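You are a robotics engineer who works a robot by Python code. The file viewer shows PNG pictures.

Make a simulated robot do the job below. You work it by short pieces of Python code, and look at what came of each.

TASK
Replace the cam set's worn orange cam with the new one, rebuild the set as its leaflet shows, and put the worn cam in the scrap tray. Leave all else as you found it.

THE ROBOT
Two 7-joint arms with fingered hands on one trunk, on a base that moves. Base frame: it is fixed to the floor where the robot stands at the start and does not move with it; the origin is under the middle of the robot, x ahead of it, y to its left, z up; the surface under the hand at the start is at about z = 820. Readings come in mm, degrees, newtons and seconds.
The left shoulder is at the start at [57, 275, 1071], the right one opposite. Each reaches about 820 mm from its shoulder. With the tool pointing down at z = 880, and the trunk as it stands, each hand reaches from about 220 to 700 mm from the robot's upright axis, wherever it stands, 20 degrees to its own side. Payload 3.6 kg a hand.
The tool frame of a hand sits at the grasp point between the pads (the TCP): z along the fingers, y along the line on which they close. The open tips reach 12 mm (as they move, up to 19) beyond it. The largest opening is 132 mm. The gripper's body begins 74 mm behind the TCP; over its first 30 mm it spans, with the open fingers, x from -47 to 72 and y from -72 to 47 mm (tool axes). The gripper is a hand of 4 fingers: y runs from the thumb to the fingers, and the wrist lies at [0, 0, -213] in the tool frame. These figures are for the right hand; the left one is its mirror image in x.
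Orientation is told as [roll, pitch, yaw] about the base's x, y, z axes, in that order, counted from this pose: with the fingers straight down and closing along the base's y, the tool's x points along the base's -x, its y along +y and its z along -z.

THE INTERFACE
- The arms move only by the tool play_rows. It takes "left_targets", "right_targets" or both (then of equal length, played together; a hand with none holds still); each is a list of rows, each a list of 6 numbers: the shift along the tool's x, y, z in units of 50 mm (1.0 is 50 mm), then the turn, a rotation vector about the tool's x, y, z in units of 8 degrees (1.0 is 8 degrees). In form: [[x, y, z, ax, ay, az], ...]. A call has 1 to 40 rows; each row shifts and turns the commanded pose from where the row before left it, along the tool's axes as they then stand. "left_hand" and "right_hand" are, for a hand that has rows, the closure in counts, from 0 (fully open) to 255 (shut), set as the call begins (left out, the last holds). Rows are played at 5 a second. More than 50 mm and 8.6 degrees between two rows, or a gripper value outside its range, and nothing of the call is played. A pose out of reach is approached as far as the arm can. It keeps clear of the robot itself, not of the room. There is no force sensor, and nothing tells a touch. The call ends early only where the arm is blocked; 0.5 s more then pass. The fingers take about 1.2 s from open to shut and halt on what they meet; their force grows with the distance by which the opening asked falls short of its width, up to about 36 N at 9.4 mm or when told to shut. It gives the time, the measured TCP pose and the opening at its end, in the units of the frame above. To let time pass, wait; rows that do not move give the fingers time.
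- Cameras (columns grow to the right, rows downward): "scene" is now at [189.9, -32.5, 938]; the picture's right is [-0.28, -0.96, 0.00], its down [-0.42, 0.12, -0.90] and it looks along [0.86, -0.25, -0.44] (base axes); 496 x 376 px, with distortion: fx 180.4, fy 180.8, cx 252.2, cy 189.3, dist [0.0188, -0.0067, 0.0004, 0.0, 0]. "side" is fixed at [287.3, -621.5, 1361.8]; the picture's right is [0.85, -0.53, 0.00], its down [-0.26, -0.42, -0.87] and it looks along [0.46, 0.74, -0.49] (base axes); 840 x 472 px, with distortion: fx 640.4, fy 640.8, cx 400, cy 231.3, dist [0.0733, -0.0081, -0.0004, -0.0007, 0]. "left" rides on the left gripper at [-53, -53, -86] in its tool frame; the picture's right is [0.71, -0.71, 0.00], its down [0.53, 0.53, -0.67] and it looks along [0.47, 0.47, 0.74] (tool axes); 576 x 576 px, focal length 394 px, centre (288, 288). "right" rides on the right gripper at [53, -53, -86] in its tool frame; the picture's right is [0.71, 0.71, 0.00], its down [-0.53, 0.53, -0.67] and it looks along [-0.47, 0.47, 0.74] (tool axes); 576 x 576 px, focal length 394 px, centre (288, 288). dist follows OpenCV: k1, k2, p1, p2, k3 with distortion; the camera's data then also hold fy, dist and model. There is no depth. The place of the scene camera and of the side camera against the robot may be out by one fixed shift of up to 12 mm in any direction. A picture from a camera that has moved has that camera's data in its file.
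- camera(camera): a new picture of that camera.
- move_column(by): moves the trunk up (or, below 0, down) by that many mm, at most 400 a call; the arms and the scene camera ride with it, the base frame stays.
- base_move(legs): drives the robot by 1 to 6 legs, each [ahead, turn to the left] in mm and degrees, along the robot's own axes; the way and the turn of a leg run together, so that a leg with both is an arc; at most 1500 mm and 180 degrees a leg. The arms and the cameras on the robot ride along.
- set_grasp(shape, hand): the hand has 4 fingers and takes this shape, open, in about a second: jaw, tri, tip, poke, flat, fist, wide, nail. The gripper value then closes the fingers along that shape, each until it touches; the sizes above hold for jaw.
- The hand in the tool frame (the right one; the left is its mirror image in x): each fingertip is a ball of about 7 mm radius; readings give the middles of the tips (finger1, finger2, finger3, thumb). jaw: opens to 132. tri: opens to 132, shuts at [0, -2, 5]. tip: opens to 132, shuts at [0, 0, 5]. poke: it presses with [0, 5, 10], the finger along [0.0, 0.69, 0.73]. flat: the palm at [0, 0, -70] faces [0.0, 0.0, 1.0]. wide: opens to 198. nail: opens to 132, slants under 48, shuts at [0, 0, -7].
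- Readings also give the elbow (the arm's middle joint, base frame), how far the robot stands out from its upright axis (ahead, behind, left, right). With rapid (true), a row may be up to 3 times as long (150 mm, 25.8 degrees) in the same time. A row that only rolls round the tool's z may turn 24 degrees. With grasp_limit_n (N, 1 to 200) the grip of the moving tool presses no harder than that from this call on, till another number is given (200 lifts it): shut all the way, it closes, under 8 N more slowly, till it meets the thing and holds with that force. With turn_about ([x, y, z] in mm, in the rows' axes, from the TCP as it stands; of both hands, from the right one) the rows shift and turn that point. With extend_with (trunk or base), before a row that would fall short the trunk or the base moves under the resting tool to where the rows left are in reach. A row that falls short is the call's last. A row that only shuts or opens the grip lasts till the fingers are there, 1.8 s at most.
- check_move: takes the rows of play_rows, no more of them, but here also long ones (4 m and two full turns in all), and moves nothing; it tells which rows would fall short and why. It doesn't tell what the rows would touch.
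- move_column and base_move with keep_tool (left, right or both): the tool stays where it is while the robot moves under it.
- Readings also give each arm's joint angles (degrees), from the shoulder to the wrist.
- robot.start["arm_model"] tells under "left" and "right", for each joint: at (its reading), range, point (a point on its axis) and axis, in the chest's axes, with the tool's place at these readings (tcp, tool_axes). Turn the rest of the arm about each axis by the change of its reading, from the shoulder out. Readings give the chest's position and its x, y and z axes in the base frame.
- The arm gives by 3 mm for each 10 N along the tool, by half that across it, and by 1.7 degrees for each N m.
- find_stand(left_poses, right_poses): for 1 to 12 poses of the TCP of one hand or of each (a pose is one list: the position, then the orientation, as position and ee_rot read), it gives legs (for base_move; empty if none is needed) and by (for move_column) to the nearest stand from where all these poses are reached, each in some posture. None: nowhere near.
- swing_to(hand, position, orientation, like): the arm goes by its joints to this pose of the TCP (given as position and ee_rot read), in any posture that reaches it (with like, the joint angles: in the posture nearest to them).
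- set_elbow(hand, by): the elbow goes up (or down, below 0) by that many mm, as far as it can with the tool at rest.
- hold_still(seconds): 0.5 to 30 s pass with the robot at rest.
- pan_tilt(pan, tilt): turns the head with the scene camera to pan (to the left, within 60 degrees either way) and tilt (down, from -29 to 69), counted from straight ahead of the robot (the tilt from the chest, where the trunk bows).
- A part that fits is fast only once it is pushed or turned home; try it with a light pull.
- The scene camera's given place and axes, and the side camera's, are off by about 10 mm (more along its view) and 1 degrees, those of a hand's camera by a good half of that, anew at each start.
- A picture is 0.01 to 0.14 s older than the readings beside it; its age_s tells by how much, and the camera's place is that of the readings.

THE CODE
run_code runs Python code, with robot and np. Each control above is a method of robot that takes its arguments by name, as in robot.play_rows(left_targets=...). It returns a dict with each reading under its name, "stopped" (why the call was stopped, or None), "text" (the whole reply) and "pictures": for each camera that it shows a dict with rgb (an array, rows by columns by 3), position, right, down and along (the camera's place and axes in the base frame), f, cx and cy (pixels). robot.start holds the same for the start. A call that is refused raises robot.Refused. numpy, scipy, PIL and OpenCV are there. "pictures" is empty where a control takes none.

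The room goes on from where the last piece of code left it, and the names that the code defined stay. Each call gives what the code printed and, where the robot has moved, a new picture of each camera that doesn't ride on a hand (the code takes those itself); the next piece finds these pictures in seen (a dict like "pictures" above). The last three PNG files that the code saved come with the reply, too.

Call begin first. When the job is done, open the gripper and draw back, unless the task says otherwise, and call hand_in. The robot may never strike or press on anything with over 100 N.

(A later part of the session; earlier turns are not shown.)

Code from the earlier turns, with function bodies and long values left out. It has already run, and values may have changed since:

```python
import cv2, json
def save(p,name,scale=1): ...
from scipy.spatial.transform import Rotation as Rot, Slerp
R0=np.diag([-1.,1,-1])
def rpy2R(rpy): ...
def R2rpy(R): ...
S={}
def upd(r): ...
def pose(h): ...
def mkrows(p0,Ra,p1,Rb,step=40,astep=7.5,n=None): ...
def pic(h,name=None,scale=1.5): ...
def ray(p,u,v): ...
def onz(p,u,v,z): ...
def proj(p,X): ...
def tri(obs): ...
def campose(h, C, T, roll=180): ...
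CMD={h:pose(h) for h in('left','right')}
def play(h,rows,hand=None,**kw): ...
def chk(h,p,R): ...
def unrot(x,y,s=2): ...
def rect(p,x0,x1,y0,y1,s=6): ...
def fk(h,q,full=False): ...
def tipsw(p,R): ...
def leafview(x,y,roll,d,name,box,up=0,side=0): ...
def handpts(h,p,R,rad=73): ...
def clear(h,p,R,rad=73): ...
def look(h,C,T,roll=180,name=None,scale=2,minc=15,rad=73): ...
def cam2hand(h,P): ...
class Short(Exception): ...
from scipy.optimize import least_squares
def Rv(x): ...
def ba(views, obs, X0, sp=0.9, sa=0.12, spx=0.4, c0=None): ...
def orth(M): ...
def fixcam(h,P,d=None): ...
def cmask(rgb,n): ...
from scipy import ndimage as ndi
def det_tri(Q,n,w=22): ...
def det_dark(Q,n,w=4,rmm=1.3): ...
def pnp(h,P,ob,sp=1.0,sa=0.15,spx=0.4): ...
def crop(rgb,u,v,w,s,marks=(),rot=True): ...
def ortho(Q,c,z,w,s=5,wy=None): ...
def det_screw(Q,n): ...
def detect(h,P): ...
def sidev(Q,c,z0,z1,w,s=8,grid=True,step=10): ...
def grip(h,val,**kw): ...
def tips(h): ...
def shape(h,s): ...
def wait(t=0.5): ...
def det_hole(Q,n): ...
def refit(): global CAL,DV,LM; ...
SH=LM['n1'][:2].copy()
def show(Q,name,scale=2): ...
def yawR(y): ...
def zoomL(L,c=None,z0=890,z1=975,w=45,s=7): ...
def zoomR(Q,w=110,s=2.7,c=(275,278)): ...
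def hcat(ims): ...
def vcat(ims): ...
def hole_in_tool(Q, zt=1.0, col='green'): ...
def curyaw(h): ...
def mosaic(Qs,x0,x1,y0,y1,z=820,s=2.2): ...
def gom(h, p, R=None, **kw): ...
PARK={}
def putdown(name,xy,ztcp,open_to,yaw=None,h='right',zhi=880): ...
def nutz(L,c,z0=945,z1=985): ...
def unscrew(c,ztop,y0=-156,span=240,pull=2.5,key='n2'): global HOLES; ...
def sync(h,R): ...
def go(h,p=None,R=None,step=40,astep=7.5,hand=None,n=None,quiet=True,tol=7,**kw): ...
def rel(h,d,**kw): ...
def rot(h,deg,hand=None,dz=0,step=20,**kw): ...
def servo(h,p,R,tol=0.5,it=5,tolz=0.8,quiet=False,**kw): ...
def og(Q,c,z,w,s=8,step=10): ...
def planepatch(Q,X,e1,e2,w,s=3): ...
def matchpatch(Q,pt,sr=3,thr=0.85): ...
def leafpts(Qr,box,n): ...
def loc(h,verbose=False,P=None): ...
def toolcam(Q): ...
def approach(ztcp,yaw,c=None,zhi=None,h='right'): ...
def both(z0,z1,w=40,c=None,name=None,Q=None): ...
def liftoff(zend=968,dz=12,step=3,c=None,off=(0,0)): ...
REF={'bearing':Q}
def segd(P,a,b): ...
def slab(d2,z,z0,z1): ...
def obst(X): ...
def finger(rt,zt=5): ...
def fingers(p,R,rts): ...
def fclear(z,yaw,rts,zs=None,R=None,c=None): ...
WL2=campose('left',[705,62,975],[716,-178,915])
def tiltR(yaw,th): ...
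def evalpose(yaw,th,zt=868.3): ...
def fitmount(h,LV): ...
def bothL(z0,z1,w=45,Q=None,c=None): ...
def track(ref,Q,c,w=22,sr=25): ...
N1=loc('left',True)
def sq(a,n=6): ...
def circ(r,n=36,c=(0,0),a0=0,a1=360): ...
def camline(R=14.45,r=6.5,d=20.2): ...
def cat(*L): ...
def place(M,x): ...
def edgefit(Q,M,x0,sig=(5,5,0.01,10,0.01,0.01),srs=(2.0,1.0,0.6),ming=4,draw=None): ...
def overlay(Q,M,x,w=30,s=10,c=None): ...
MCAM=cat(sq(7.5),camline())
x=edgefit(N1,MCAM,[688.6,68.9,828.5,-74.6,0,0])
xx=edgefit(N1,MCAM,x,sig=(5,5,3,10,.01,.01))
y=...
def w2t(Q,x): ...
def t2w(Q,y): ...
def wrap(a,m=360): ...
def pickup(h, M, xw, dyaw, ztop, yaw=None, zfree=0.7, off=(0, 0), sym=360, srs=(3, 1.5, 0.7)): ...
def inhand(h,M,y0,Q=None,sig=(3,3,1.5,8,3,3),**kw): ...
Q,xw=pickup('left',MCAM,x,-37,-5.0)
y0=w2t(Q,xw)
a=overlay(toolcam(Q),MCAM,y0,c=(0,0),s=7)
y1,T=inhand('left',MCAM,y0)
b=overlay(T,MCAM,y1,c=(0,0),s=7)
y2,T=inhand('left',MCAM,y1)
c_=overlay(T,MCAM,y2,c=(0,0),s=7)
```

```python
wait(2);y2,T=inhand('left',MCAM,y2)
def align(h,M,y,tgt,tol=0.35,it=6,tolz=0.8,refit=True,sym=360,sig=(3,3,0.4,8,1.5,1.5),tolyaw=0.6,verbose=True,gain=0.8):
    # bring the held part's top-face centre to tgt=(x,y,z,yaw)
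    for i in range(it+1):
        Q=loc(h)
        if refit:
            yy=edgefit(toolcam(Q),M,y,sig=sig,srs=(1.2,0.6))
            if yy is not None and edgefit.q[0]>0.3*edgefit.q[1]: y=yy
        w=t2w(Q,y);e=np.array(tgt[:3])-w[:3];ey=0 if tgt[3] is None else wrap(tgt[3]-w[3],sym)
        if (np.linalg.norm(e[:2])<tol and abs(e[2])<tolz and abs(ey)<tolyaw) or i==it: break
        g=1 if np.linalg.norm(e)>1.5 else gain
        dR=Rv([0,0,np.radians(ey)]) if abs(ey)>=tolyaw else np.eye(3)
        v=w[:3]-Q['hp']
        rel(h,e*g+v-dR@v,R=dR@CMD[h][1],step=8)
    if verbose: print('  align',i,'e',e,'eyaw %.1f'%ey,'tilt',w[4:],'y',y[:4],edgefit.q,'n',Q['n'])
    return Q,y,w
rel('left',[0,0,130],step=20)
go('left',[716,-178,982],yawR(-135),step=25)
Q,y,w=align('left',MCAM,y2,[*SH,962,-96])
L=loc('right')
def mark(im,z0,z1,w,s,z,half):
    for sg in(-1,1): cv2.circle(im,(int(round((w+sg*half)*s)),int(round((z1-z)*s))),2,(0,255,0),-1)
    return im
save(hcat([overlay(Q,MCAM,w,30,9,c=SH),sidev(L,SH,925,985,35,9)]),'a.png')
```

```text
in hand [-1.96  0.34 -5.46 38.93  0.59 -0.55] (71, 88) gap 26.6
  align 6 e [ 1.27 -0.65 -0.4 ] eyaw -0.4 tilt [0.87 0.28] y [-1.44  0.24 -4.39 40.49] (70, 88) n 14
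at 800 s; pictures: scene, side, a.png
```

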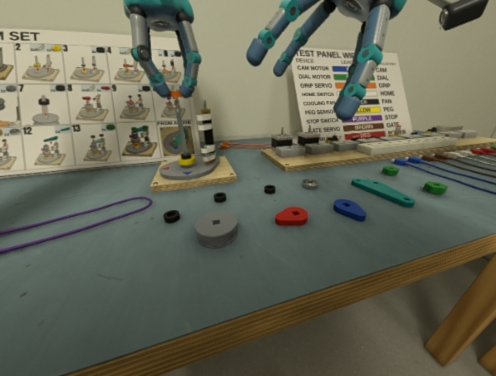

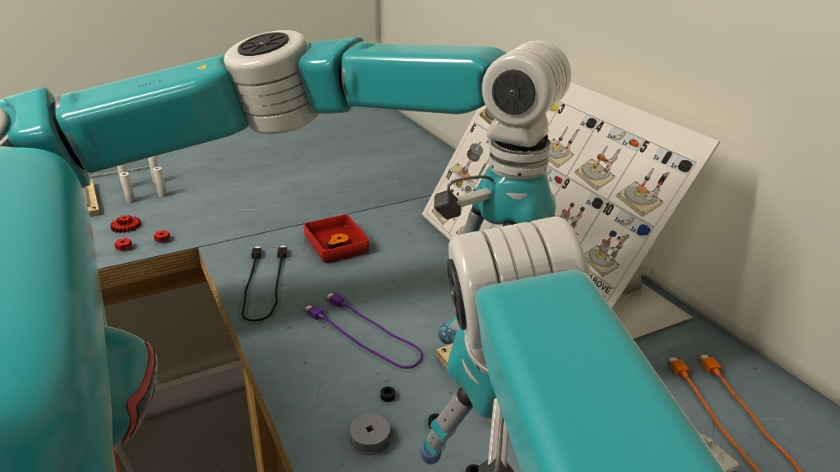

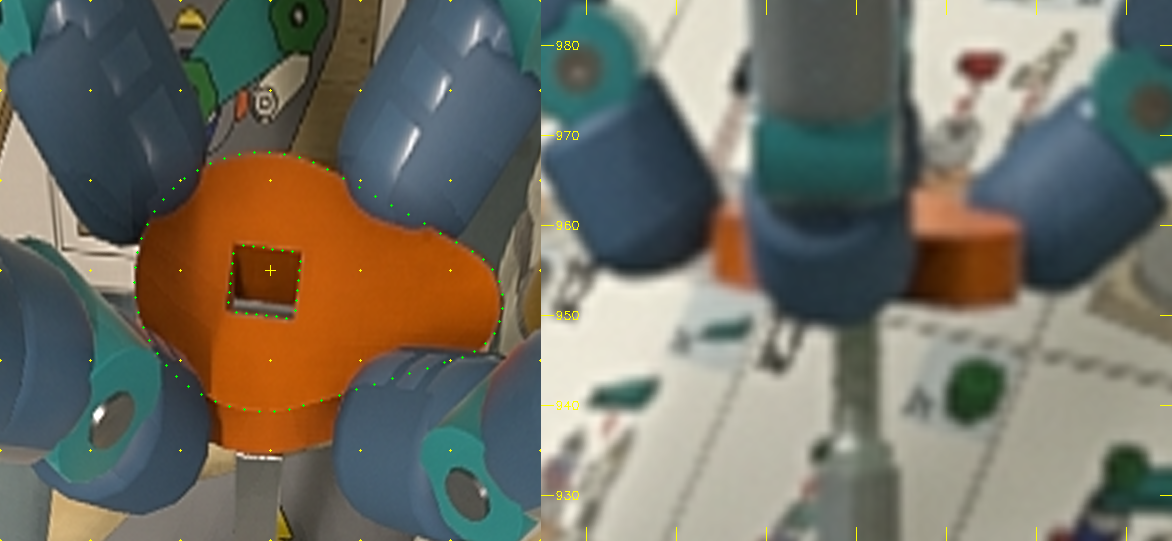

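```python
def raw(h,d,n=1,pad=0):
    R=CMD[h][1];rows=[[float(v) for v in list(R.T@np.array(d,float)/n/50)+[0,0,0]]]*n+[[0]*6]*pad
    return play(h,rows)
def test(h,moves,**kw):
    Q=loc(h);out=[]
    for d in moves:
        r0=pose(h)[0];raw(h,d,**kw);Q1=loc(h);err=Q1['hp']-Q['hp']-d
        print(np.array(d,float),'err',err,'prev read-true',r0-Q['hp'],'new',pose(h)[0]-Q1['hp'],Q1['n'],S['chest position'],S['clock']);Q=Q1
test('right',[[0.2,0,0]]*4+[[0,0,0]]*2+[[-0.2,0,0]]*3+[[0,0,1]]*3+[[0,0,-1]]*3)
print('padded');test('right',[[0.5,0,0],[0,0.5,0],[-0.5,0,0],[0,-0.5,0]]*2,pad=4)
```

```text
[0.2 0.  0. ] err [0.96 0.09 0.02] prev read-true [ 1.9  -0.55 -0.07] new [ 1.64 -0.44  0.41] 15 [192.0, -106.9, 1054.7] 801.0
[0.2 0.  0. ] err [ 0.22 -0.85 -0.18] prev read-true [ 1.64 -0.44  0.41] new [1.11 0.71 0.39] 15 [192.0, -106.9, 1054.7] 801.7
[0.2 0.  0. ] err [ 0.87 -0.74 -0.38] prev read-true [1.11 0.71 0.39] new [1.84 0.45 0.48] 15 [192.0, -106.9, 1054.7] 802.4
[0.2 0.  0. ] err [ 0.77 -0.18  0.53] prev read-true [1.84 0.45 0.48] new [-1.03 -0.57  0.14] 15 [192.0, -106.9, 1054.7] 803.1
[0. 0. 0.] err [ 0.03  0.33 -0.46] prev read-true [-1.03 -0.57  0.14] new [-1.06 -0.6   0.1 ] 15 [192.0, -106.9, 1054.7] 803.8
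[0. 0. 0.] err [ 0.02 -0.02  0.01] prev read-true [-1.06 -0.6   0.1 ] new [-1.07 -0.67  0.1 ] 15 [192.0, -106.9, 1054.7] 804.5
[-0.2  0.   0. ] err [ 0.2  -0.01  0.02] prev read-true [-1.07 -0.67  0.1 ] new [-0.97 -0.66  0.07] 15 [192.0, -106.9, 1054.7] 805.2
[-0.2  0.   0. ] err [ 0.21 -0.03 -0.07] prev read-true [-0.97 -0.66  0.07] new [-1.08 -0.63  0.14] 15 [192.0, -106.9, 1054.7] 805.9
[-0.2  0.   0. ] err [ 0.8  -1.16  0.35] prev read-true [-1.08 -0.63  0.14] new [ 1.32 -0.57 -0.11] 15 [192.0, -106.9, 1054.7] 806.6
[0. 0. 1.] err [-0.09  0.16 -0.61] prev read-true [ 1.32 -0.57 -0.11] new [ 1.21 -0.84  0.  ] 15 [192.0, -106.9, 1054.7] 807.3
[0. 0. 1.] err [-0.03  0.46  0.1 ] prev read-true [ 1.21 -0.84  0.  ] new [0.64 0.8  0.1 ] 15 [192.0, -106.9, 1054.7] 808.0
[0. 0. 1.] err [-0.6  -0.63  1.04] prev read-true [0.64 0.8  0.1 ] new [ 1.84 -2.67 -0.25] 15 [192.0, -106.9, 1054.7] 808.7
[ 0.  0. -1.] err [ 0.03 -0.   -0.18] prev read-true [ 1.84 -2.67 -0.25] new [ 1.4  -0.37  0.34] 15 [192.0, -107.0, 1054.7] 809.4
[ 0.  0. -1.] err [-0.74  0.9   0.21] prev read-true [ 1.4  -0.37  0.34] new [0.44 0.23 0.33] 15 [191.9, -106.9, 1054.7] 810.1
[ 0.  0. -1.] err [ 0.01  0.28 -0.35] prev read-true [0.44 0.23 0.33] new [ 1.43 -0.25  0.08] 15 [192.0, -106.9, 1054.7] 810.8
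padded
[0.5 0.  0. ] err [ 0.61  0.49 -0.54] prev read-true [ 1.41 -0.24  0.06] new [ 0.7  -0.13 -0.5 ] 15 [192.0, -106.9, 1054.7] 812.3
[0.  0.5 0. ] err [-0.14 -0.22 -0.39] prev read-true [ 0.7  -0.13 -0.5 ] new [ 0.84 -0.52 -1.11] 15 [192.0, -106.9, 1054.7] 813.8
[-0.5  0.   0. ] err [ 0.18 -0.31  0.97] prev read-true [ 0.84 -0.52 -1.11] new [ 1.16 -1.81  0.22] 15 [192.0, -106.9, 1054.7] 815.3
[ 0.  -0.5  0. ] err [-0.    0.54 -0.05] prev read-true [ 1.16 -1.81  0.22] new [ 1.16 -1.75  0.17] 15 [192.0, -106.9, 1054.7] 816.8
[0.5 0.  0. ] err [-0.5  -0.03  0.03] prev read-true [ 1.16 -1.75  0.17] new [ 1.16 -1.71  0.13] 15 [192.0, -106.9, 1054.7] 818.3
[0.  0.5 0. ] err [ 0.07 -0.22 -0.5 ] prev read-true [ 1.16 -1.71  0.13] new [ 1.09 -1.8   0.23] 15 [192.0, -106.9, 1054.7] 819.8
[-0.5  0.   0. ] err [ 0.54 -0.03  0.07] prev read-true [ 1.09 -1.8   0.23] new [ 1.04 -1.77  0.17] 15 [192.0, -106.9, 1054.7] 821.3
[ 0.  -0.5  0. ] err [-0.96 -0.66  0.69] prev read-true [ 1.04 -1.77  0.17] new [ 0.4  -0.61 -0.22] 15 [192.0, -106.9, 1054.7] 822.8
at 823 s; pictures: scene, side
```

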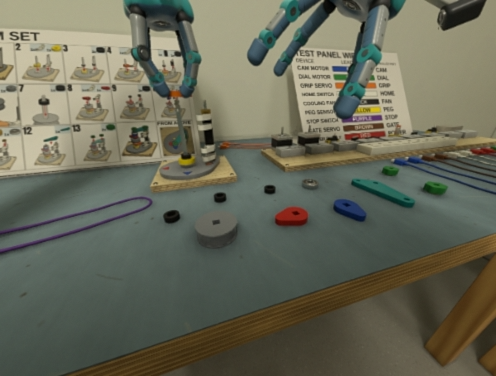

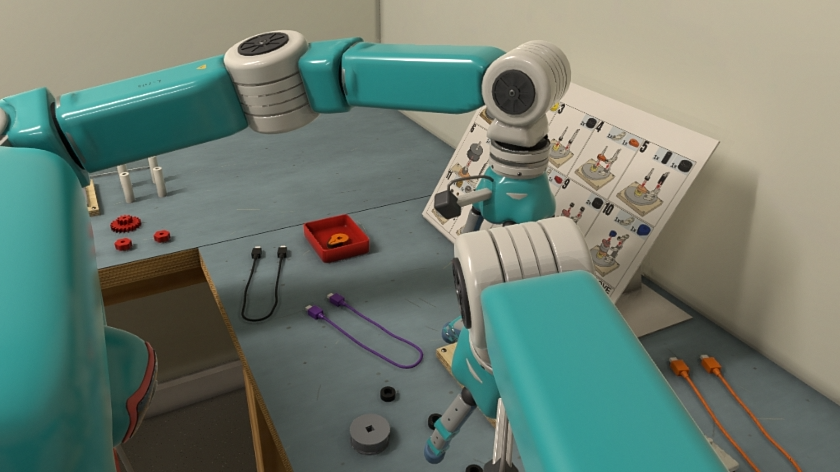

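```python
SHs=np.array([716.55,-178.27])
def state(h,M,y,sig=(3,3,1.5,8,3,3)):
    Q=loc(h);yy=edgefit(toolcam(Q),M,y,sig=sig,srs=(2,1.0,0.6));y=y if yy is None else yy;w=t2w(Q,y)
    print('  part',w[:2]-SHs,'top %.1f yaw %.1f'%(w[2],w[3]),'tilt',w[4:],'| hand z %.1f'%Q['hp'][2],'y',y[:4],edgefit.q,'n',Q['n'],'gap',S[h+'_finger_gap']);return Q,y,w
Q,y,w=align('left',MCAM,y,[*SHs,960.5,-96],tol=0.5,it=12,gain=0.9)
rel('left',[0,0,-8],step=2);Q,y,w=state('left',MCAM,y);a=overlay(Q,MCAM,w,18,14,c=SHs)
L=loc('right')
save(hcat([a,sidev(L,SH,920,975,35,9)]),'a.png')
```

```text
align 2 e [-0.18  0.05 -0.53] eyaw -0.0 tilt [-0.01  0.72] y [-1.56  0.5  -4.69 39.57] (68, 88) n 14
  part [ 0.26 -0.75] top 951.5 yaw -95.4 tilt [0.75 0.33] | hand z 956.6 y [-1.84  0.78 -5.14 40.11] (71, 88) n 15 gap 26.9
at 826 s; pictures: scene, side, a.png
```

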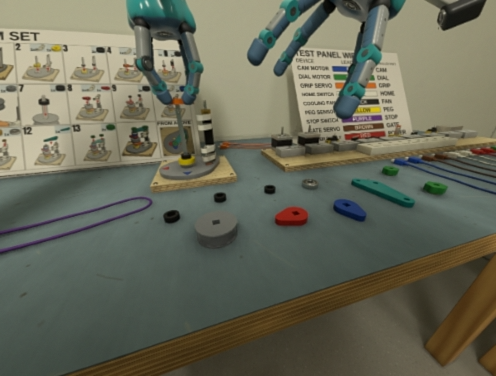

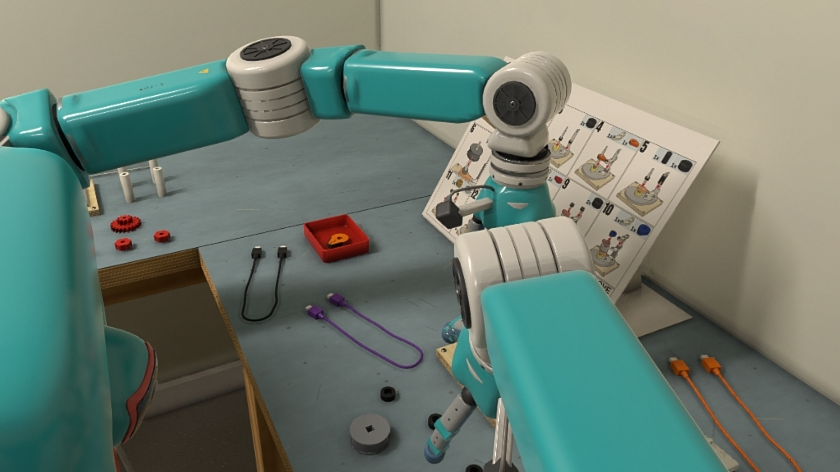

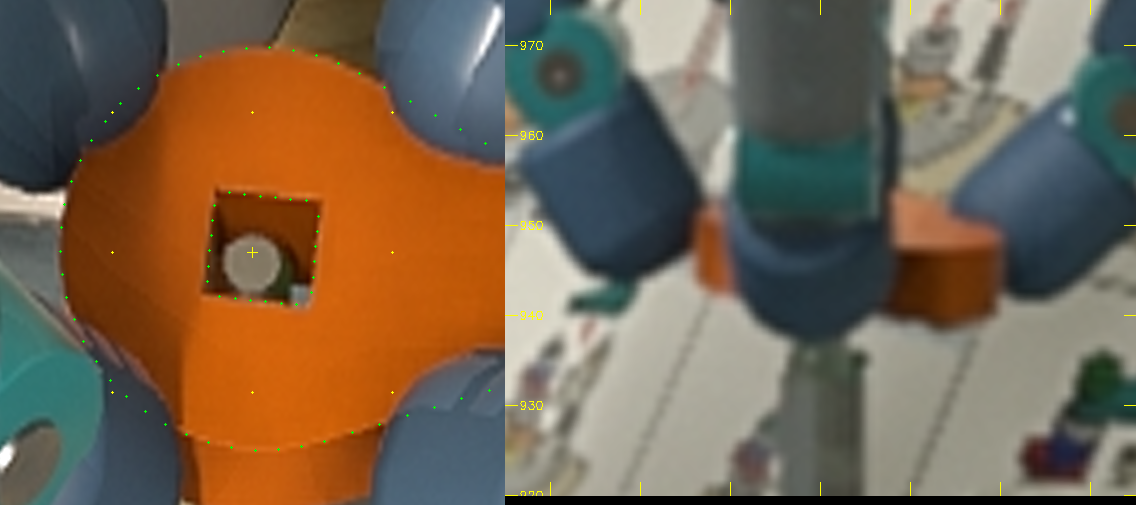

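```python
rel('left',[*(SHs-w[:2]),944-w[2]],step=2)
Q,y,w=align('left',MCAM,y,[*SHs,943.6,-96],tol=0.35,it=12,gain=0.9,tolz=1.0)
rel('left',[0,0,-5],step=1.2);Q,y,w=state('left',MCAM,y);a=overlay(Q,MCAM,w,18,14,c=SHs)
L=loc('right')
save(hcat([a,sidev(L,SH,910,965,35,9)]),'a.png')
```

```text
align 5 e [-0.07 -0.26  0.9 ] eyaw -0.2 tilt [ 0.81 -0.41] y [-2.17  1.08 -5.48 40.26] (67, 88) n 14
  part [ 0.19 -0.5 ] top 939.0 yaw -95.9 tilt [ 1.69 -1.84] | hand z 944.1 y [-2.16  0.89 -5.03 40.17] (60, 88) n 14 gap 26.5
at 832 s; pictures: scene, side, a.png
```

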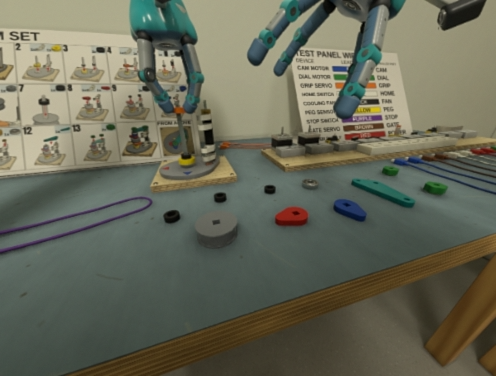

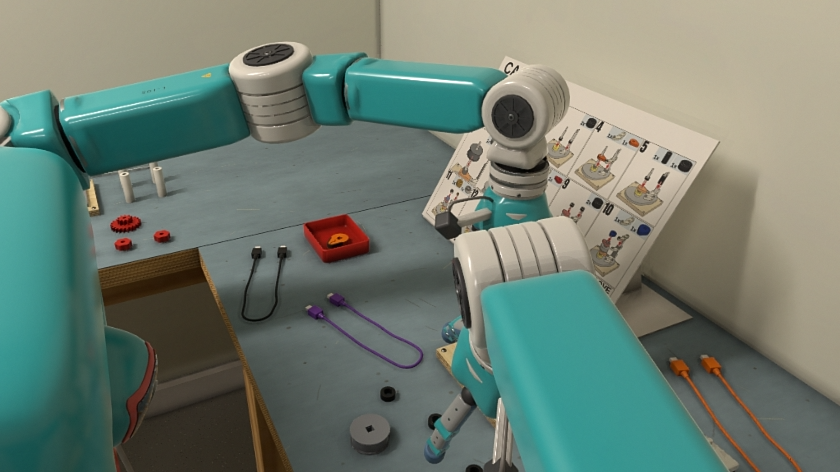

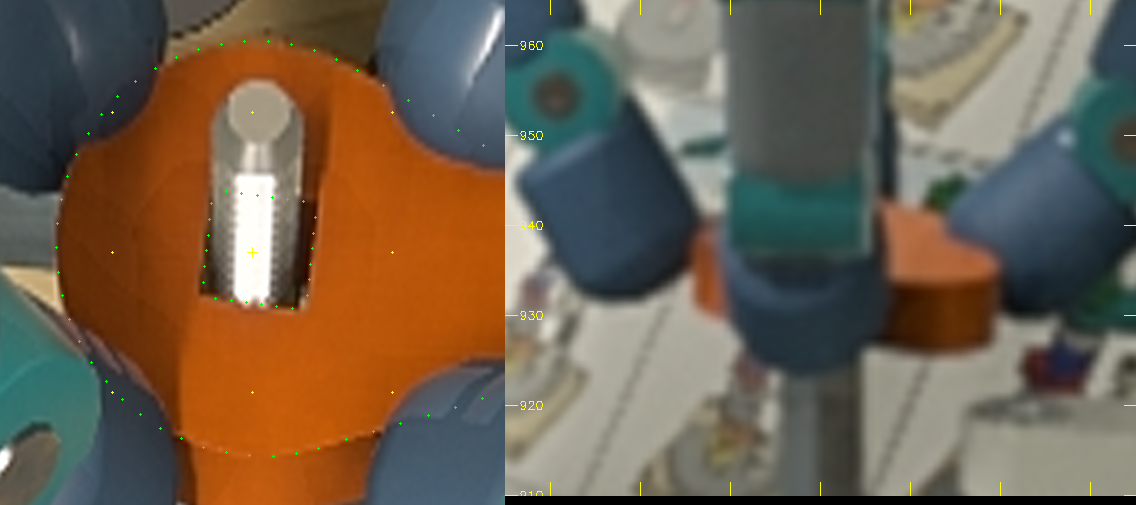

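```python
def descend(h,M,y,ztop,dz=6,step=2,yaw=None,off=(0,0),sym=360,maxslip=1.8):
    Q=loc(h);w=t2w(Q,y);y0=y.copy()
    while w[2]>ztop+0.6:
        d=min(dz,w[2]-ztop);e=SHs+off-w[:2];e=e*0.7 if np.linalg.norm(e)>0.4 else 0*e
        z0=w[2];rel(h,[*e,-d],step=step);Q,y,w=state(h,M,y)
        if (z0-w[2])<d-2.5 or abs(y[2]-y0[2])>maxslip or np.abs(w[4:]).max()>6: print('held back');return False,Q,y,w
    return True,Q,y,w
ok,Q,y,w=descend('left',MCAM,y,928,dz=4,step=1.3,off=(0,0.2))
a=overlay(Q,MCAM,w,35,7,c=SHs);L=loc('right')
save(hcat([a,sidev(L,SH,900,955,35,9)]),'a.png')
```

```text
part [0.72 0.17] top 934.7 yaw -96.9 tilt [ 0.43 -1.07] | hand z 940.2 y [-2.3   1.8  -5.57 39.22] (67, 88) n 12 gap 26.0
  part [0.78 0.19] top 930.8 yaw -97.0 tilt [ 0.52 -1.24] | hand z 936.4 y [-2.53  2.08 -5.59 39.03] (60, 88) n 12 gap 26.2
  part [0.72 0.22] top 929.2 yaw -97.8 tilt [ 0.15 -0.59] | hand z 934.2 y [-2.39  2.16 -5.05 38.12] (67, 88) n 12 gap 27.0
  part [0.36 0.31] top 927.4 yaw -97.2 tilt [ 1.1  -0.55] | hand z 932.3 y [-2.49  2.03 -4.87 38.71] (60, 88) n 10 gap 26.7
at 836 s; pictures: scene, side, a.png
```

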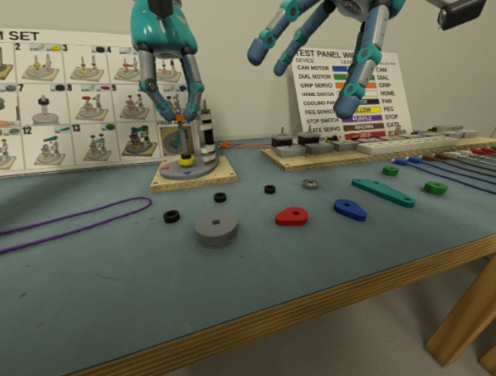

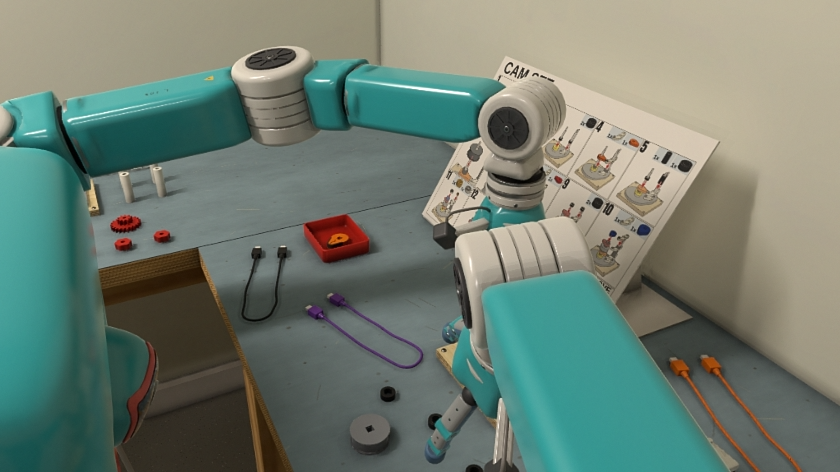

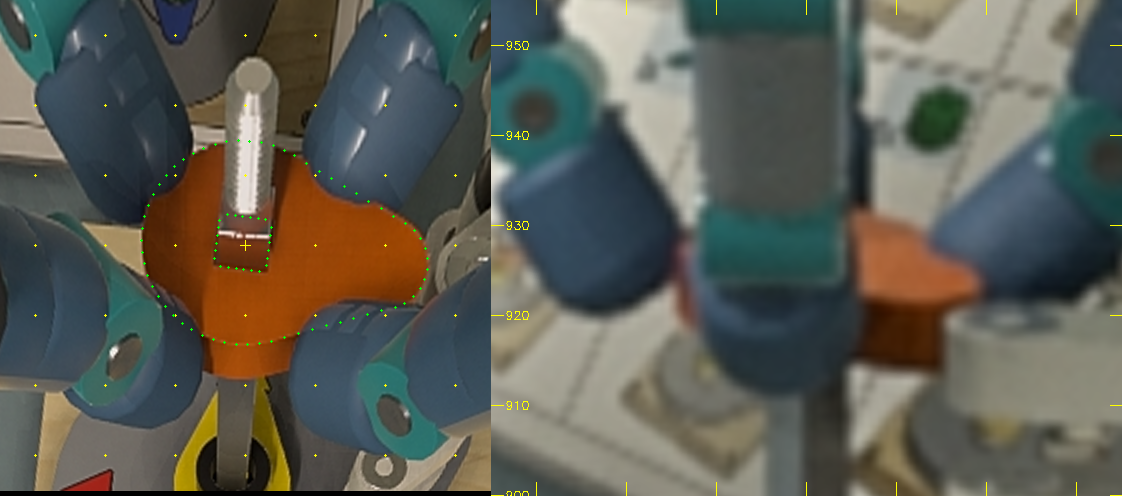

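```python
ok,Q,y,w=descend('left',MCAM,y,899,dz=6,step=2,off=(0.3,0.2))
if ok: ok,Q,y,w=descend('left',MCAM,y,880,dz=7,step=2,off=(0.3,0.2))
if ok: ok,Q,y,w=descend('left',MCAM,y,873,dz=4,step=1.5,off=(0.3,0.2))
a=overlay(Q,MCAM,w,35,7,c=SHs);L=loc('right')
save(hcat([a,sidev(L,SH,845,960,60,4.5)]),'a.png')
```

```text
part [-0.02  0.2 ] top 921.7 yaw -96.8 tilt [1.43 0.26] | hand z 926.2 y [-2.28  1.72 -4.48 39.14] (58, 88) n 11 gap 26.6
  part [0.17 0.33] top 916.5 yaw -97.2 tilt [1.21 0.3 ] | hand z 921.3 y [-2.44  1.96 -4.8  38.7 ] (58, 88) n 10 gap 26.5
  part [0.03 0.36] top 909.5 yaw -95.4 tilt [1.52 0.29] | hand z 914.1 y [-1.97  1.98 -4.67 40.55] (60, 88) n 9 gap 25.8
  part [-0.05  0.12] top 905.2 yaw -94.1 tilt [3.18 0.35] | hand z 909.5 y [-1.71  1.71 -4.32 41.9 ] (64, 88) n 10 gap 26.7
  part [0.02 0.15] top 899.0 yaw -97.4 tilt [ 0.99 -0.11] | hand z 903.4 y [-2.14  1.79 -4.36 38.61] (63, 88) n 8 gap 27.0
  part [-0.81  0.19] top 893.5 yaw -97.0 tilt [1.41 1.64] | hand z 896.8 y [-1.15  1.46 -3.25 38.95] (55, 88) n 4 gap 27.0
  part [-0.3   0.14] top 884.3 yaw -95.2 tilt [ 2.15 -0.05] | hand z 888.3 y [-1.51  1.7  -3.98 40.75] (64, 88) n 3 gap 27.1
  part [-0.45  0.14] top 880.4 yaw -94.5 tilt [2.54 0.23] | hand z 884.4 y [-1.37  1.51 -4.   41.43] (69, 88) n 3 gap 26.4
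  part [-0.24 -0.13] top 876.9 yaw -96.3 tilt [ 2.09 -0.7 ] | hand z 881.0 y [-1.65  1.35 -4.14 39.77] (63, 88) n 3 gap 26.4
  part [-0.16  0.24] top 873.0 yaw -95.1 tilt [ 1.78 -0.99] | hand z 877.1 y [-1.27  1.71 -4.11 40.95] (67, 88) n 3 gap 27.4
at 848 s; pictures: scene, side, a.png
```

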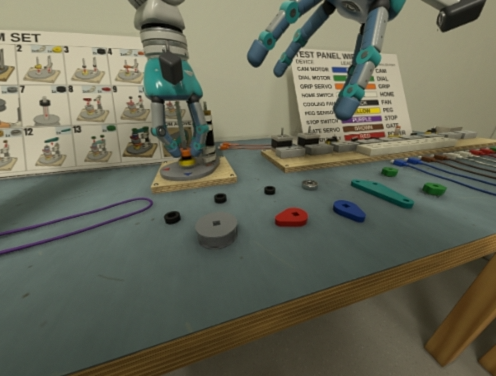

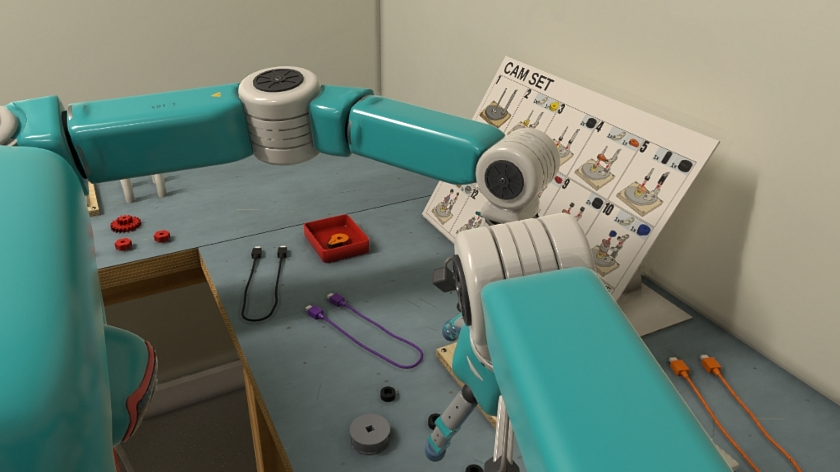

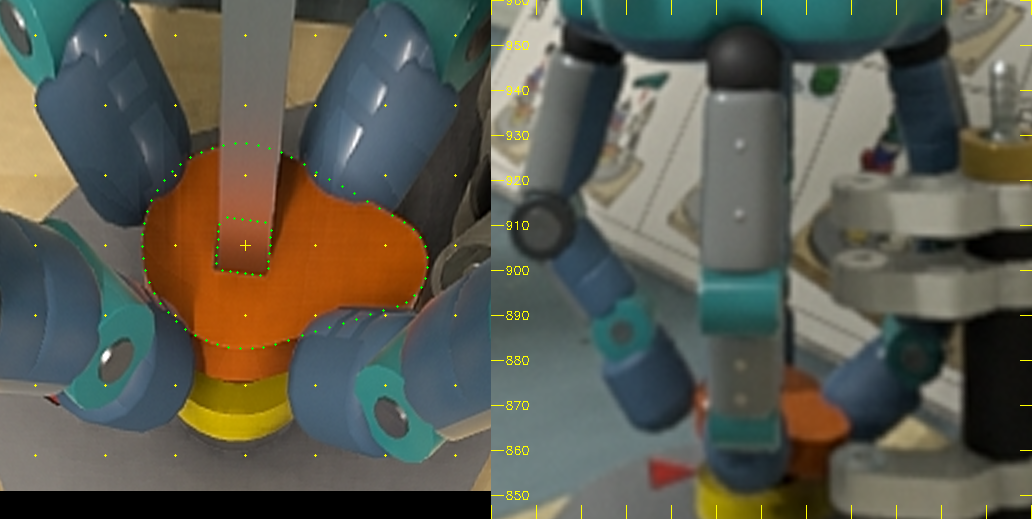

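```python
grip('left',186);wait(0.5);Q=loc('left');print(Q['hp'],S['left_finger_gap'])
x=edgefit(Q,MCAM,[*SHs,871,-96,0,0],sig=(1,1,3,5,3,3));print(x,edgefit.q)
def withdraw(h,c,zend=975):
    while True:
        Q=loc(h);z=Q['hp'][2]
        if z>zend-2: return Q
        e=np.array(c)-Q['hp'][:2];e=e*0.7 if np.linalg.norm(e)>1 else 0*e
        rel(h,[*e,min(25,zend-z)],step=7)
Q=withdraw('left',SH+[-1.5,0],985)
x=edgefit(Q,MCAM,[*SHs,871,-96,0,0],sig=(0.3,0.3,3,5,3,3));print(x,edgefit.q)
L=loc('right');xr=edgefit(L,MCAM,[*SHs,871,-96,0,0],sig=(0.2,0.2,3,5,1,1));print(xr,edgefit.q)
save(hcat([overlay(Q,MCAM,x,45,6,c=SHs),sidev(L,SH,835,900,45,8)]),'a.png')
```

```text
[ 714.53 -177.58  876.26] 36.1
[ 716.81 -178.02  870.74  -98.06   -0.39   -1.18] (72, 88)
[ 717.27 -178.16  869.33  -99.79   -4.79    1.14] (81, 88)
[ 716.46 -178.17  871.08  -97.61    0.71    0.55] (80, 88)
at 855 s; pictures: scene, side, a.png
```

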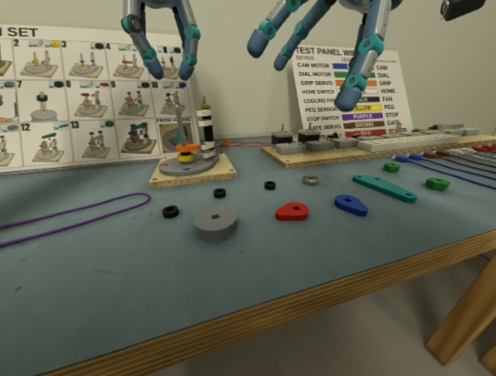

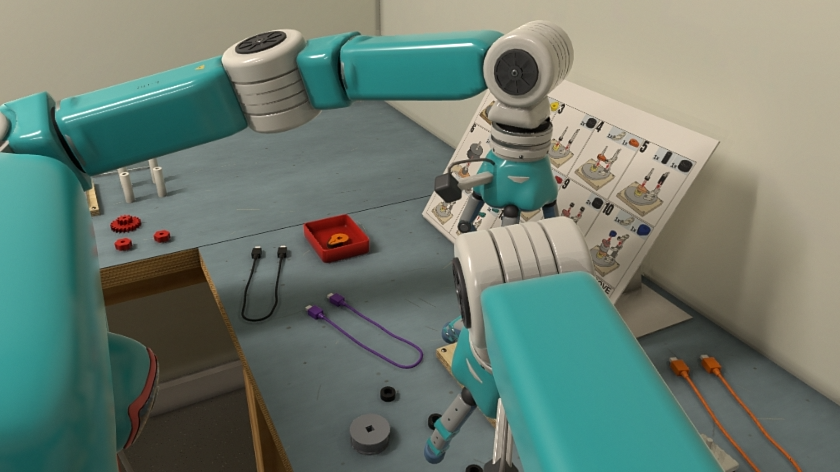

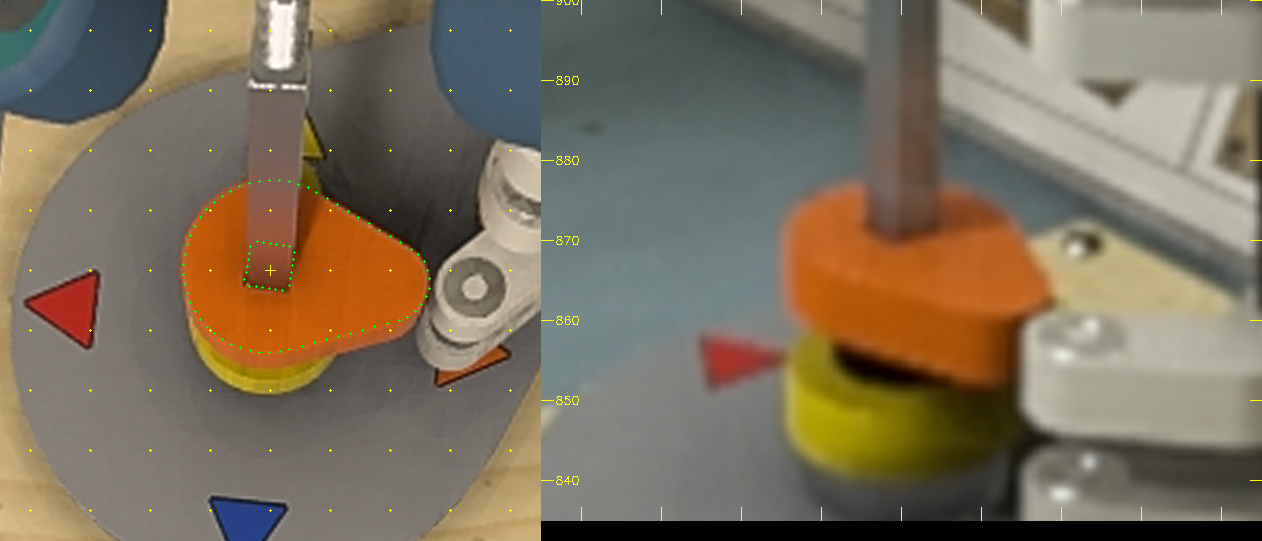

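```python
go('left',[690,-70,990],yawR(-170));grip('left',0)
go('left',*WL2,quiet=False)
def fitr(Q,mk,x0,rs,**kw):
    out=[]
    for r_ in rs:
        x=edgefit(Q,mk(r_),x0,srs=(2,0.8,0.4),**kw);out.append((round(float(r_),2),edgefit.q[0],x[:3].round(1)))
    return out
def radii(Q,x,r0,r1):
    t=np.arange(r0,r1,0.05);a=np.radians(np.arange(0,360,5));img=np.sqrt(Q['rgb'].astype(np.float32)+8)*16
    X=np.stack([x[0]+np.cos(a)[:,None]*t,x[1]+np.sin(a)[:,None]*t,np.full((len(a),len(t)),x[2])],-1)
    uv=proj(Q,X.reshape(-1,3)).reshape(len(a),len(t),2).astype(np.float32);pr=cv2.remap(img,uv[...,0],uv[...,1],cv2.INTER_CUBIC)
    g=np.linalg.norm(ndi.gaussian_filter1d(pr,3,axis=1,order=1),axis=2);g=np.median(g,0)
    return [(round(float(t[i]),2),round(float(g[i]*20),1)) for i in range(1,len(t)-1) if g[i]>g[i-1] and g[i]>g[i+1] and g[i]*20>5]
MSP=cat(circ(8.6,36),circ(5.2,28));MPU=cat(sq(7.5),circ(21.4,60));MBE=cat(circ(13.1,40),circ(5.2,24),circ(7.2,24),circ(11.3,30))
ims=[]
for nm,M,z in(('sp3',MSP,828.3),('sp2',MSP,828.3),('sp1',MSP,828.3),('pulley',MPU,836),('bearing',MBE,828.6)):
    Qp=PARK[nm]['Q2'];x=edgefit(Qp,M,[*PARK[nm]['p'][:2],z,-6,0,0],srs=(3,1.5,0.7));print(nm,x,edgefit.q,radii(Qp,x,3,24));PARK[nm]['x']=x
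    ims.append(overlay(Qp,M,x,24 if nm=='pulley' else 15,8 if nm=='pulley' else 12.8))
save(vcat([hcat(ims[:3]),hcat(ims[3:])]),'a.png')
```

```text
left at [711.5 -48.6 949.6] [ 25.3  23.4 142.8] err [ 1.45 -0.45  3.86] [ 0.15 -0.19 -0.09] gap 131.9
sp3 [ 577.77 -144.21  828.3   -15.65    0.     -0.  ] (43, 64) [(3.25, 9.3), (3.4, 9.9), (3.5, 10.3), (3.6, 11.0), (3.85, 9.8), (4.1, 9.1), (4.4, 13.9), (4.9, 29.2), (5.05, 32.3), (5.2, 31.8), (5.3, 35.0), (5.6, 34.1), (6.15, 8.5), (6.65, 5.2), (7.65, 6.8), (8.55, 62.7), (9.25, 16.5), (9.5, 11.2), (9.65, 8.9), (9.75, 9.2), (10.1, 10.9), (10.2, 10.2), (10.55, 9.0), (10.8, 8.7), (11.05, 8.2), (11.25, 7.0), (11.35, 7.4), (11.45, 8.5), (11.55, 9.2), (11.65, 8.6), (11.75, 8.6), (11.9, 8.1), (12.05, 7.1), (12.4, 6.5), (12.55, 6.1), (12.8, 6.6), (12.9, 6.6), (13.2, 5.9), (13.4, 6.3), (13.55, 5.7), (13.65, 5.6), (13.9, 5.6), (14.15, 5.6), (14.5, 5.8), (14.6, 5.4), (14.75, 5.4), (14.85, 5.5)]
sp2 [ 602.04 -209.89  828.3    -6.06    0.     -0.  ] (41, 64) [(3.3, 9.4), (3.5, 9.9), (3.75, 8.6), (3.9, 8.1), (4.2, 11.6), (4.3, 12.0), (4.4, 11.6), (4.55, 12.1), (5.05, 33.2), (5.15, 31.5), (5.45, 33.6), (5.6, 33.4), (7.65, 5.7), (7.8, 5.9), (8.7, 86.6), (9.4, 17.1), (9.6, 12.1), (9.7, 11.0), (9.85, 10.5), (9.95, 9.8), (10.15, 8.6), (10.35, 10.7), (10.75, 9.9), (10.9, 10.9), (11.15, 11.6), (11.35, 10.3), (11.45, 10.1), (11.85, 10.7), (12.25, 8.4), (12.75, 7.0), (12.9, 6.5), (13.1, 6.5), (13.35, 5.7), (13.55, 5.2), (13.9, 5.4)]
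sp1 [ 594.88 -285.54  828.3    -5.89    0.     -0.  ] (42, 64) [(3.4, 8.4), (3.55, 8.6), (3.65, 8.8), (3.75, 8.8), (4.15, 11.2), (4.45, 11.3), (5.05, 35.0), (5.25, 39.8), (5.55, 43.8), (7.65, 5.1), (7.9, 6.7), (8.65, 76.8), (9.5, 16.8), (9.8, 9.5), (9.9, 8.6), (10.0, 8.6), (10.25, 11.2), (10.35, 11.5), (10.45, 11.1), (10.6, 10.5), (10.8, 12.9), (11.05, 10.4), (11.35, 8.4), (11.6, 9.9), (11.9, 8.8), (12.0, 8.8), (12.2, 7.8), (12.6, 7.3), (12.75, 6.6), (12.9, 6.9), (13.1, 6.0), (13.25, 5.7), (16.15, 5.1)]
pulley [ 529.08 -187.63  836.     -5.66    0.     -0.  ] (73, 84) [(4.0, 92.1), (21.35, 46.1), (22.15, 8.8), (22.3, 8.3), (22.4, 8.3), (22.65, 6.6), (22.8, 6.1), (22.95, 6.5), (23.4, 5.9), (23.6, 5.4)]
bearing [ 583.88 -354.53  828.6     3.39    0.     -0.  ] (103, 118) [(3.3, 10.0), (3.45, 11.2), (3.8, 11.7), (3.95, 10.6), (4.1, 10.5), (5.15, 201.6), (6.05, 9.8), (6.2, 8.5), (6.3, 8.6), (7.1, 106.7), (8.05, 6.4), (8.15, 5.7), (10.0, 8.1), (10.2, 10.3), (10.85, 93.9), (11.65, 8.4), (12.95, 128.0), (13.7, 13.7), (13.85, 14.1), (14.2, 10.1), (14.5, 11.1), (14.75, 10.1), (14.9, 10.1), (15.2, 8.8), (15.4, 8.0), (15.6, 8.0), (15.75, 7.3), (15.95, 7.8), (16.4, 6.7), (16.65, 5.6), (16.85, 5.7), (16.95, 5.7), (17.1, 5.9), (17.2, 6.1), (17.45, 5.0), (17.65, 5.2)]
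at 860 s; pictures: scene, side, a.png
```

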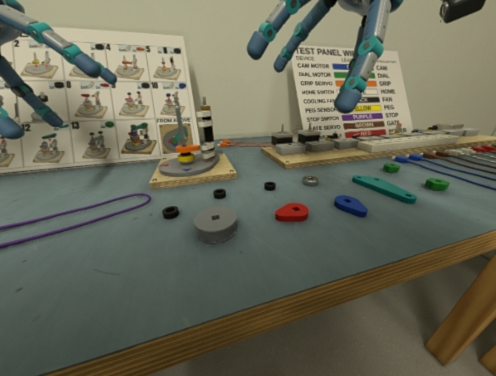

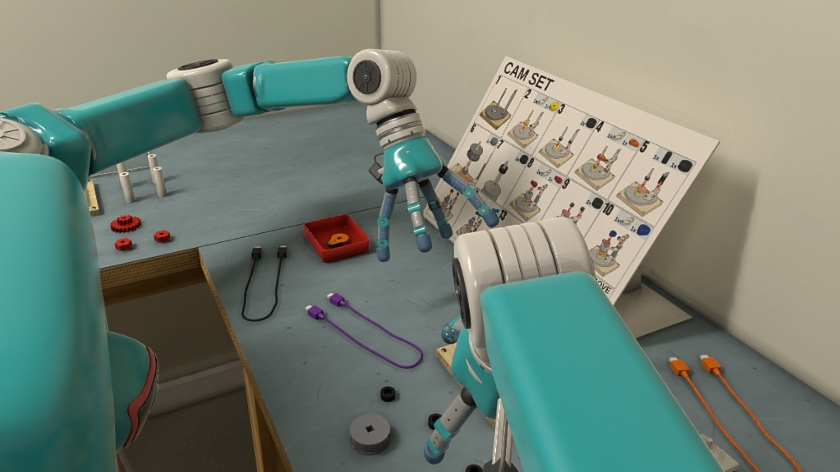

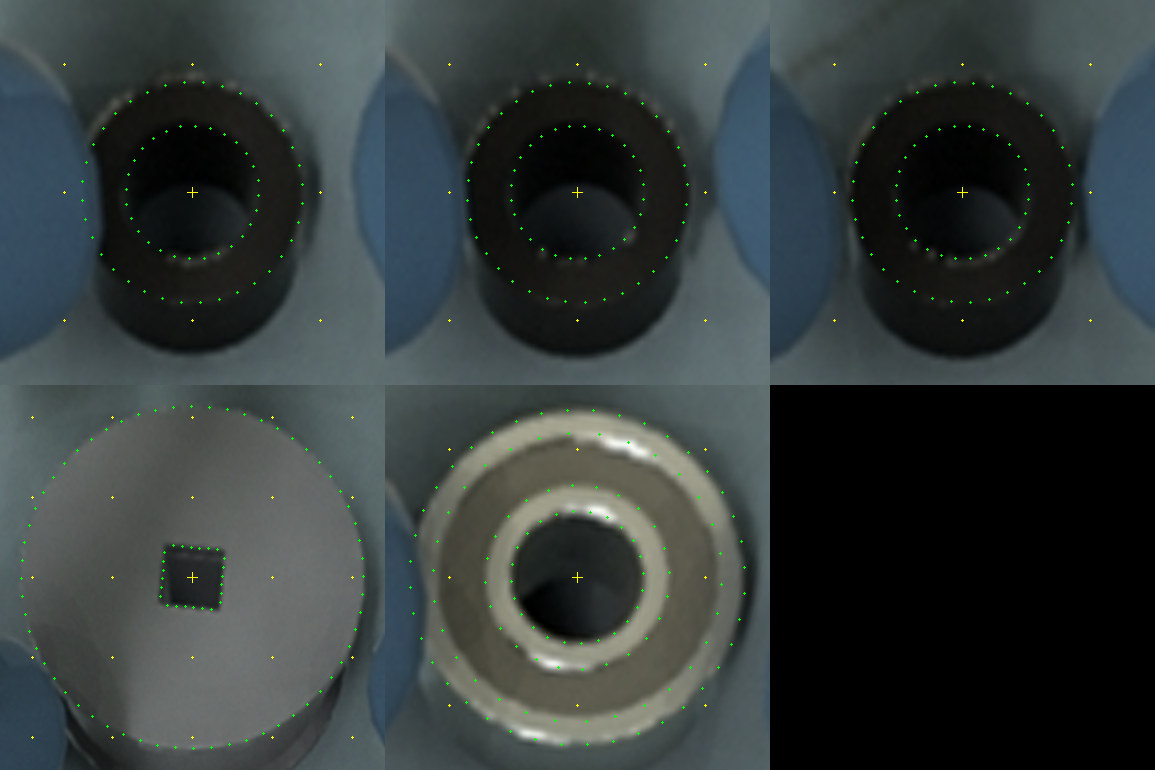

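```python
MSP=cat(circ(8.65,36),circ(5.3,28));MPU=cat(sq(7.7),circ(21.35,60));MBE=cat(circ(12.95,40),circ(5.15,24),circ(7.1,24),circ(10.85,30))
grip('right',198)
go('right',[580,-220,930],yawR(-41));go('right',[578,-144,885])
SIGR=(3,3,0.3,0.01,1,1)
def take(nm,M,yaw=None,dyaw=0,ztop=-5.1,force=5,sig=SIGR,zfree=0.3,off=(0,0)):
    x=PARK[nm]['x'].copy()
    Q,xw=pickup('right',M,x,dyaw,ztop,yaw=yaw,zfree=zfree,off=off)
    y0=w2t(Q,xw);a=overlay(toolcam(Q),M,y0,c=(0,0),s=7)
    grip('right',255,grasp_limit_n=force);y1,T=inhand('right',M,y0,sig=sig,srs=(3,1.5,0.7));b=overlay(T,M,y1,c=(0,0),s=7)
    rel('right',[0,0,20],step=4);y2,T=inhand('right',M,y1,sig=sig);c_=overlay(T,M,y2,c=(0,0),s=7)
    print(S['right_fingertips']);save(hcat([a,b,c_]),'t.png');return y2
y=take('sp3',MSP,yaw=-41)
```

```text
pick 30 [ 578.   -144.55  829.89  -15.6 ] (48, 64) in hand [  0.87  -0.65 -34.8   25.5 ]
  pick 12 [ 577.35 -144.18  829.9   -15.79] (54, 64) in hand [  2.26  -1.78 -17.64  25.21]
  pick 0 [ 577.56 -145.33  829.98  -15.77] (50, 64) in hand [ 1.06 -0.39 -5.53 25.26]
  in hand [ 1.26 -0.1  -5.58 25.26  0.07  0.48] (22, 64) gap 15.4
  in hand [ 1.94 -0.56 -5.65 25.26  0.07 -0.45] (23, 64) gap 14.5
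[[9.8, 0.3, 4.4], [-0.3, 11.4, 3.1], [-9.9, -0.1, 3.9], [0.2, -8.8, 3.4]]
at 872 s; pictures: scene, side, t.png
```

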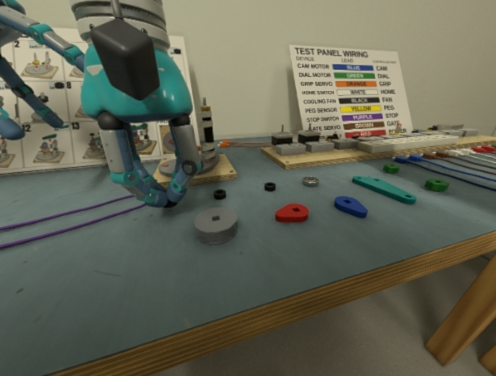

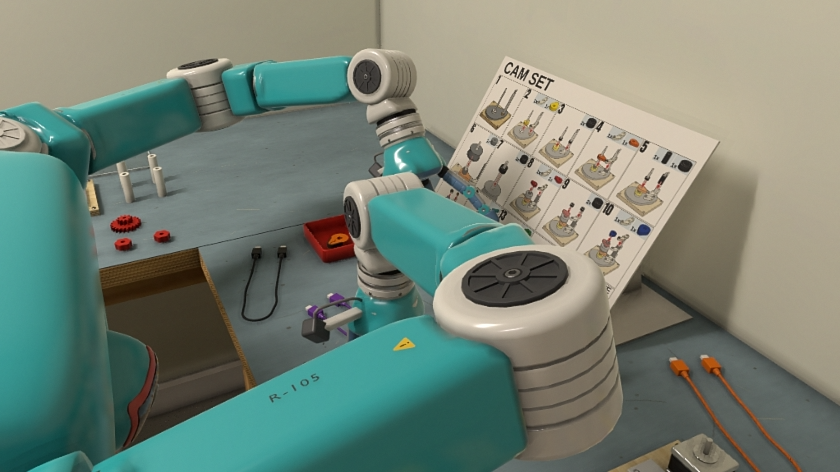

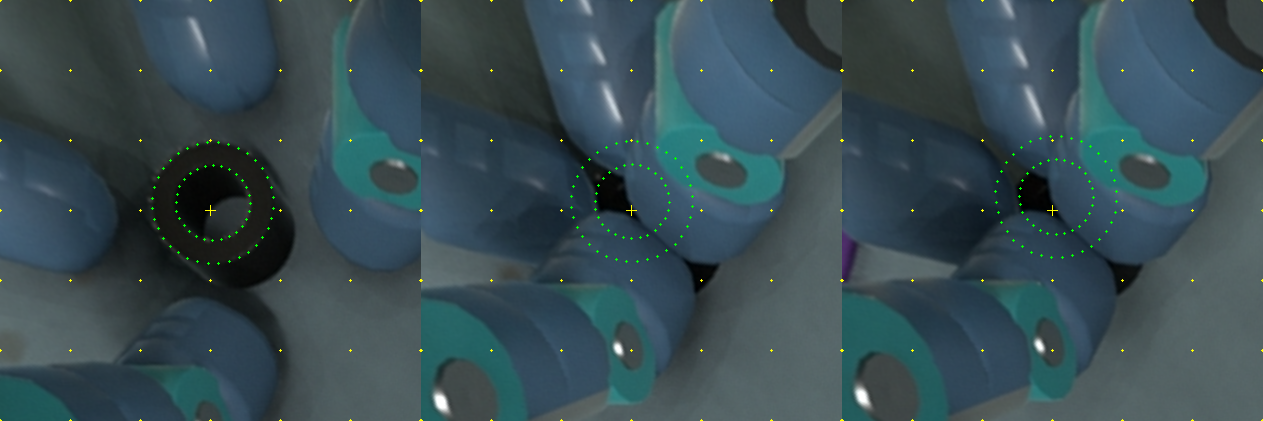

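```python
print(pose('right')[0]);rel('right',[0,0,838.5-pose('right')[0][2]],step=4);rel('right',[0,0,836-pose('right')[0][2]],step=1.5)
grip('right',198);wait(0.5);rel('right',[0,0,15],step=5)
Q=fixcam('right',pic('right'));x=edgefit(Q,MSP,[578,-145,828.3,0,0,0],sig=(5,5,.01,.01,.01,.01),srs=(4,2,0.7));print(x,edgefit.q,Q['hp'])
save(overlay(Q,MSP,x),'a.png')
```

```text
[ 575.4 -146.3  855.1]
[ 576.05 -144.61  828.3     0.     -0.     -0.  ] (49, 64) [ 576.27 -143.3   852.8 ]
at 876 s; pictures: scene, side, a.png
```

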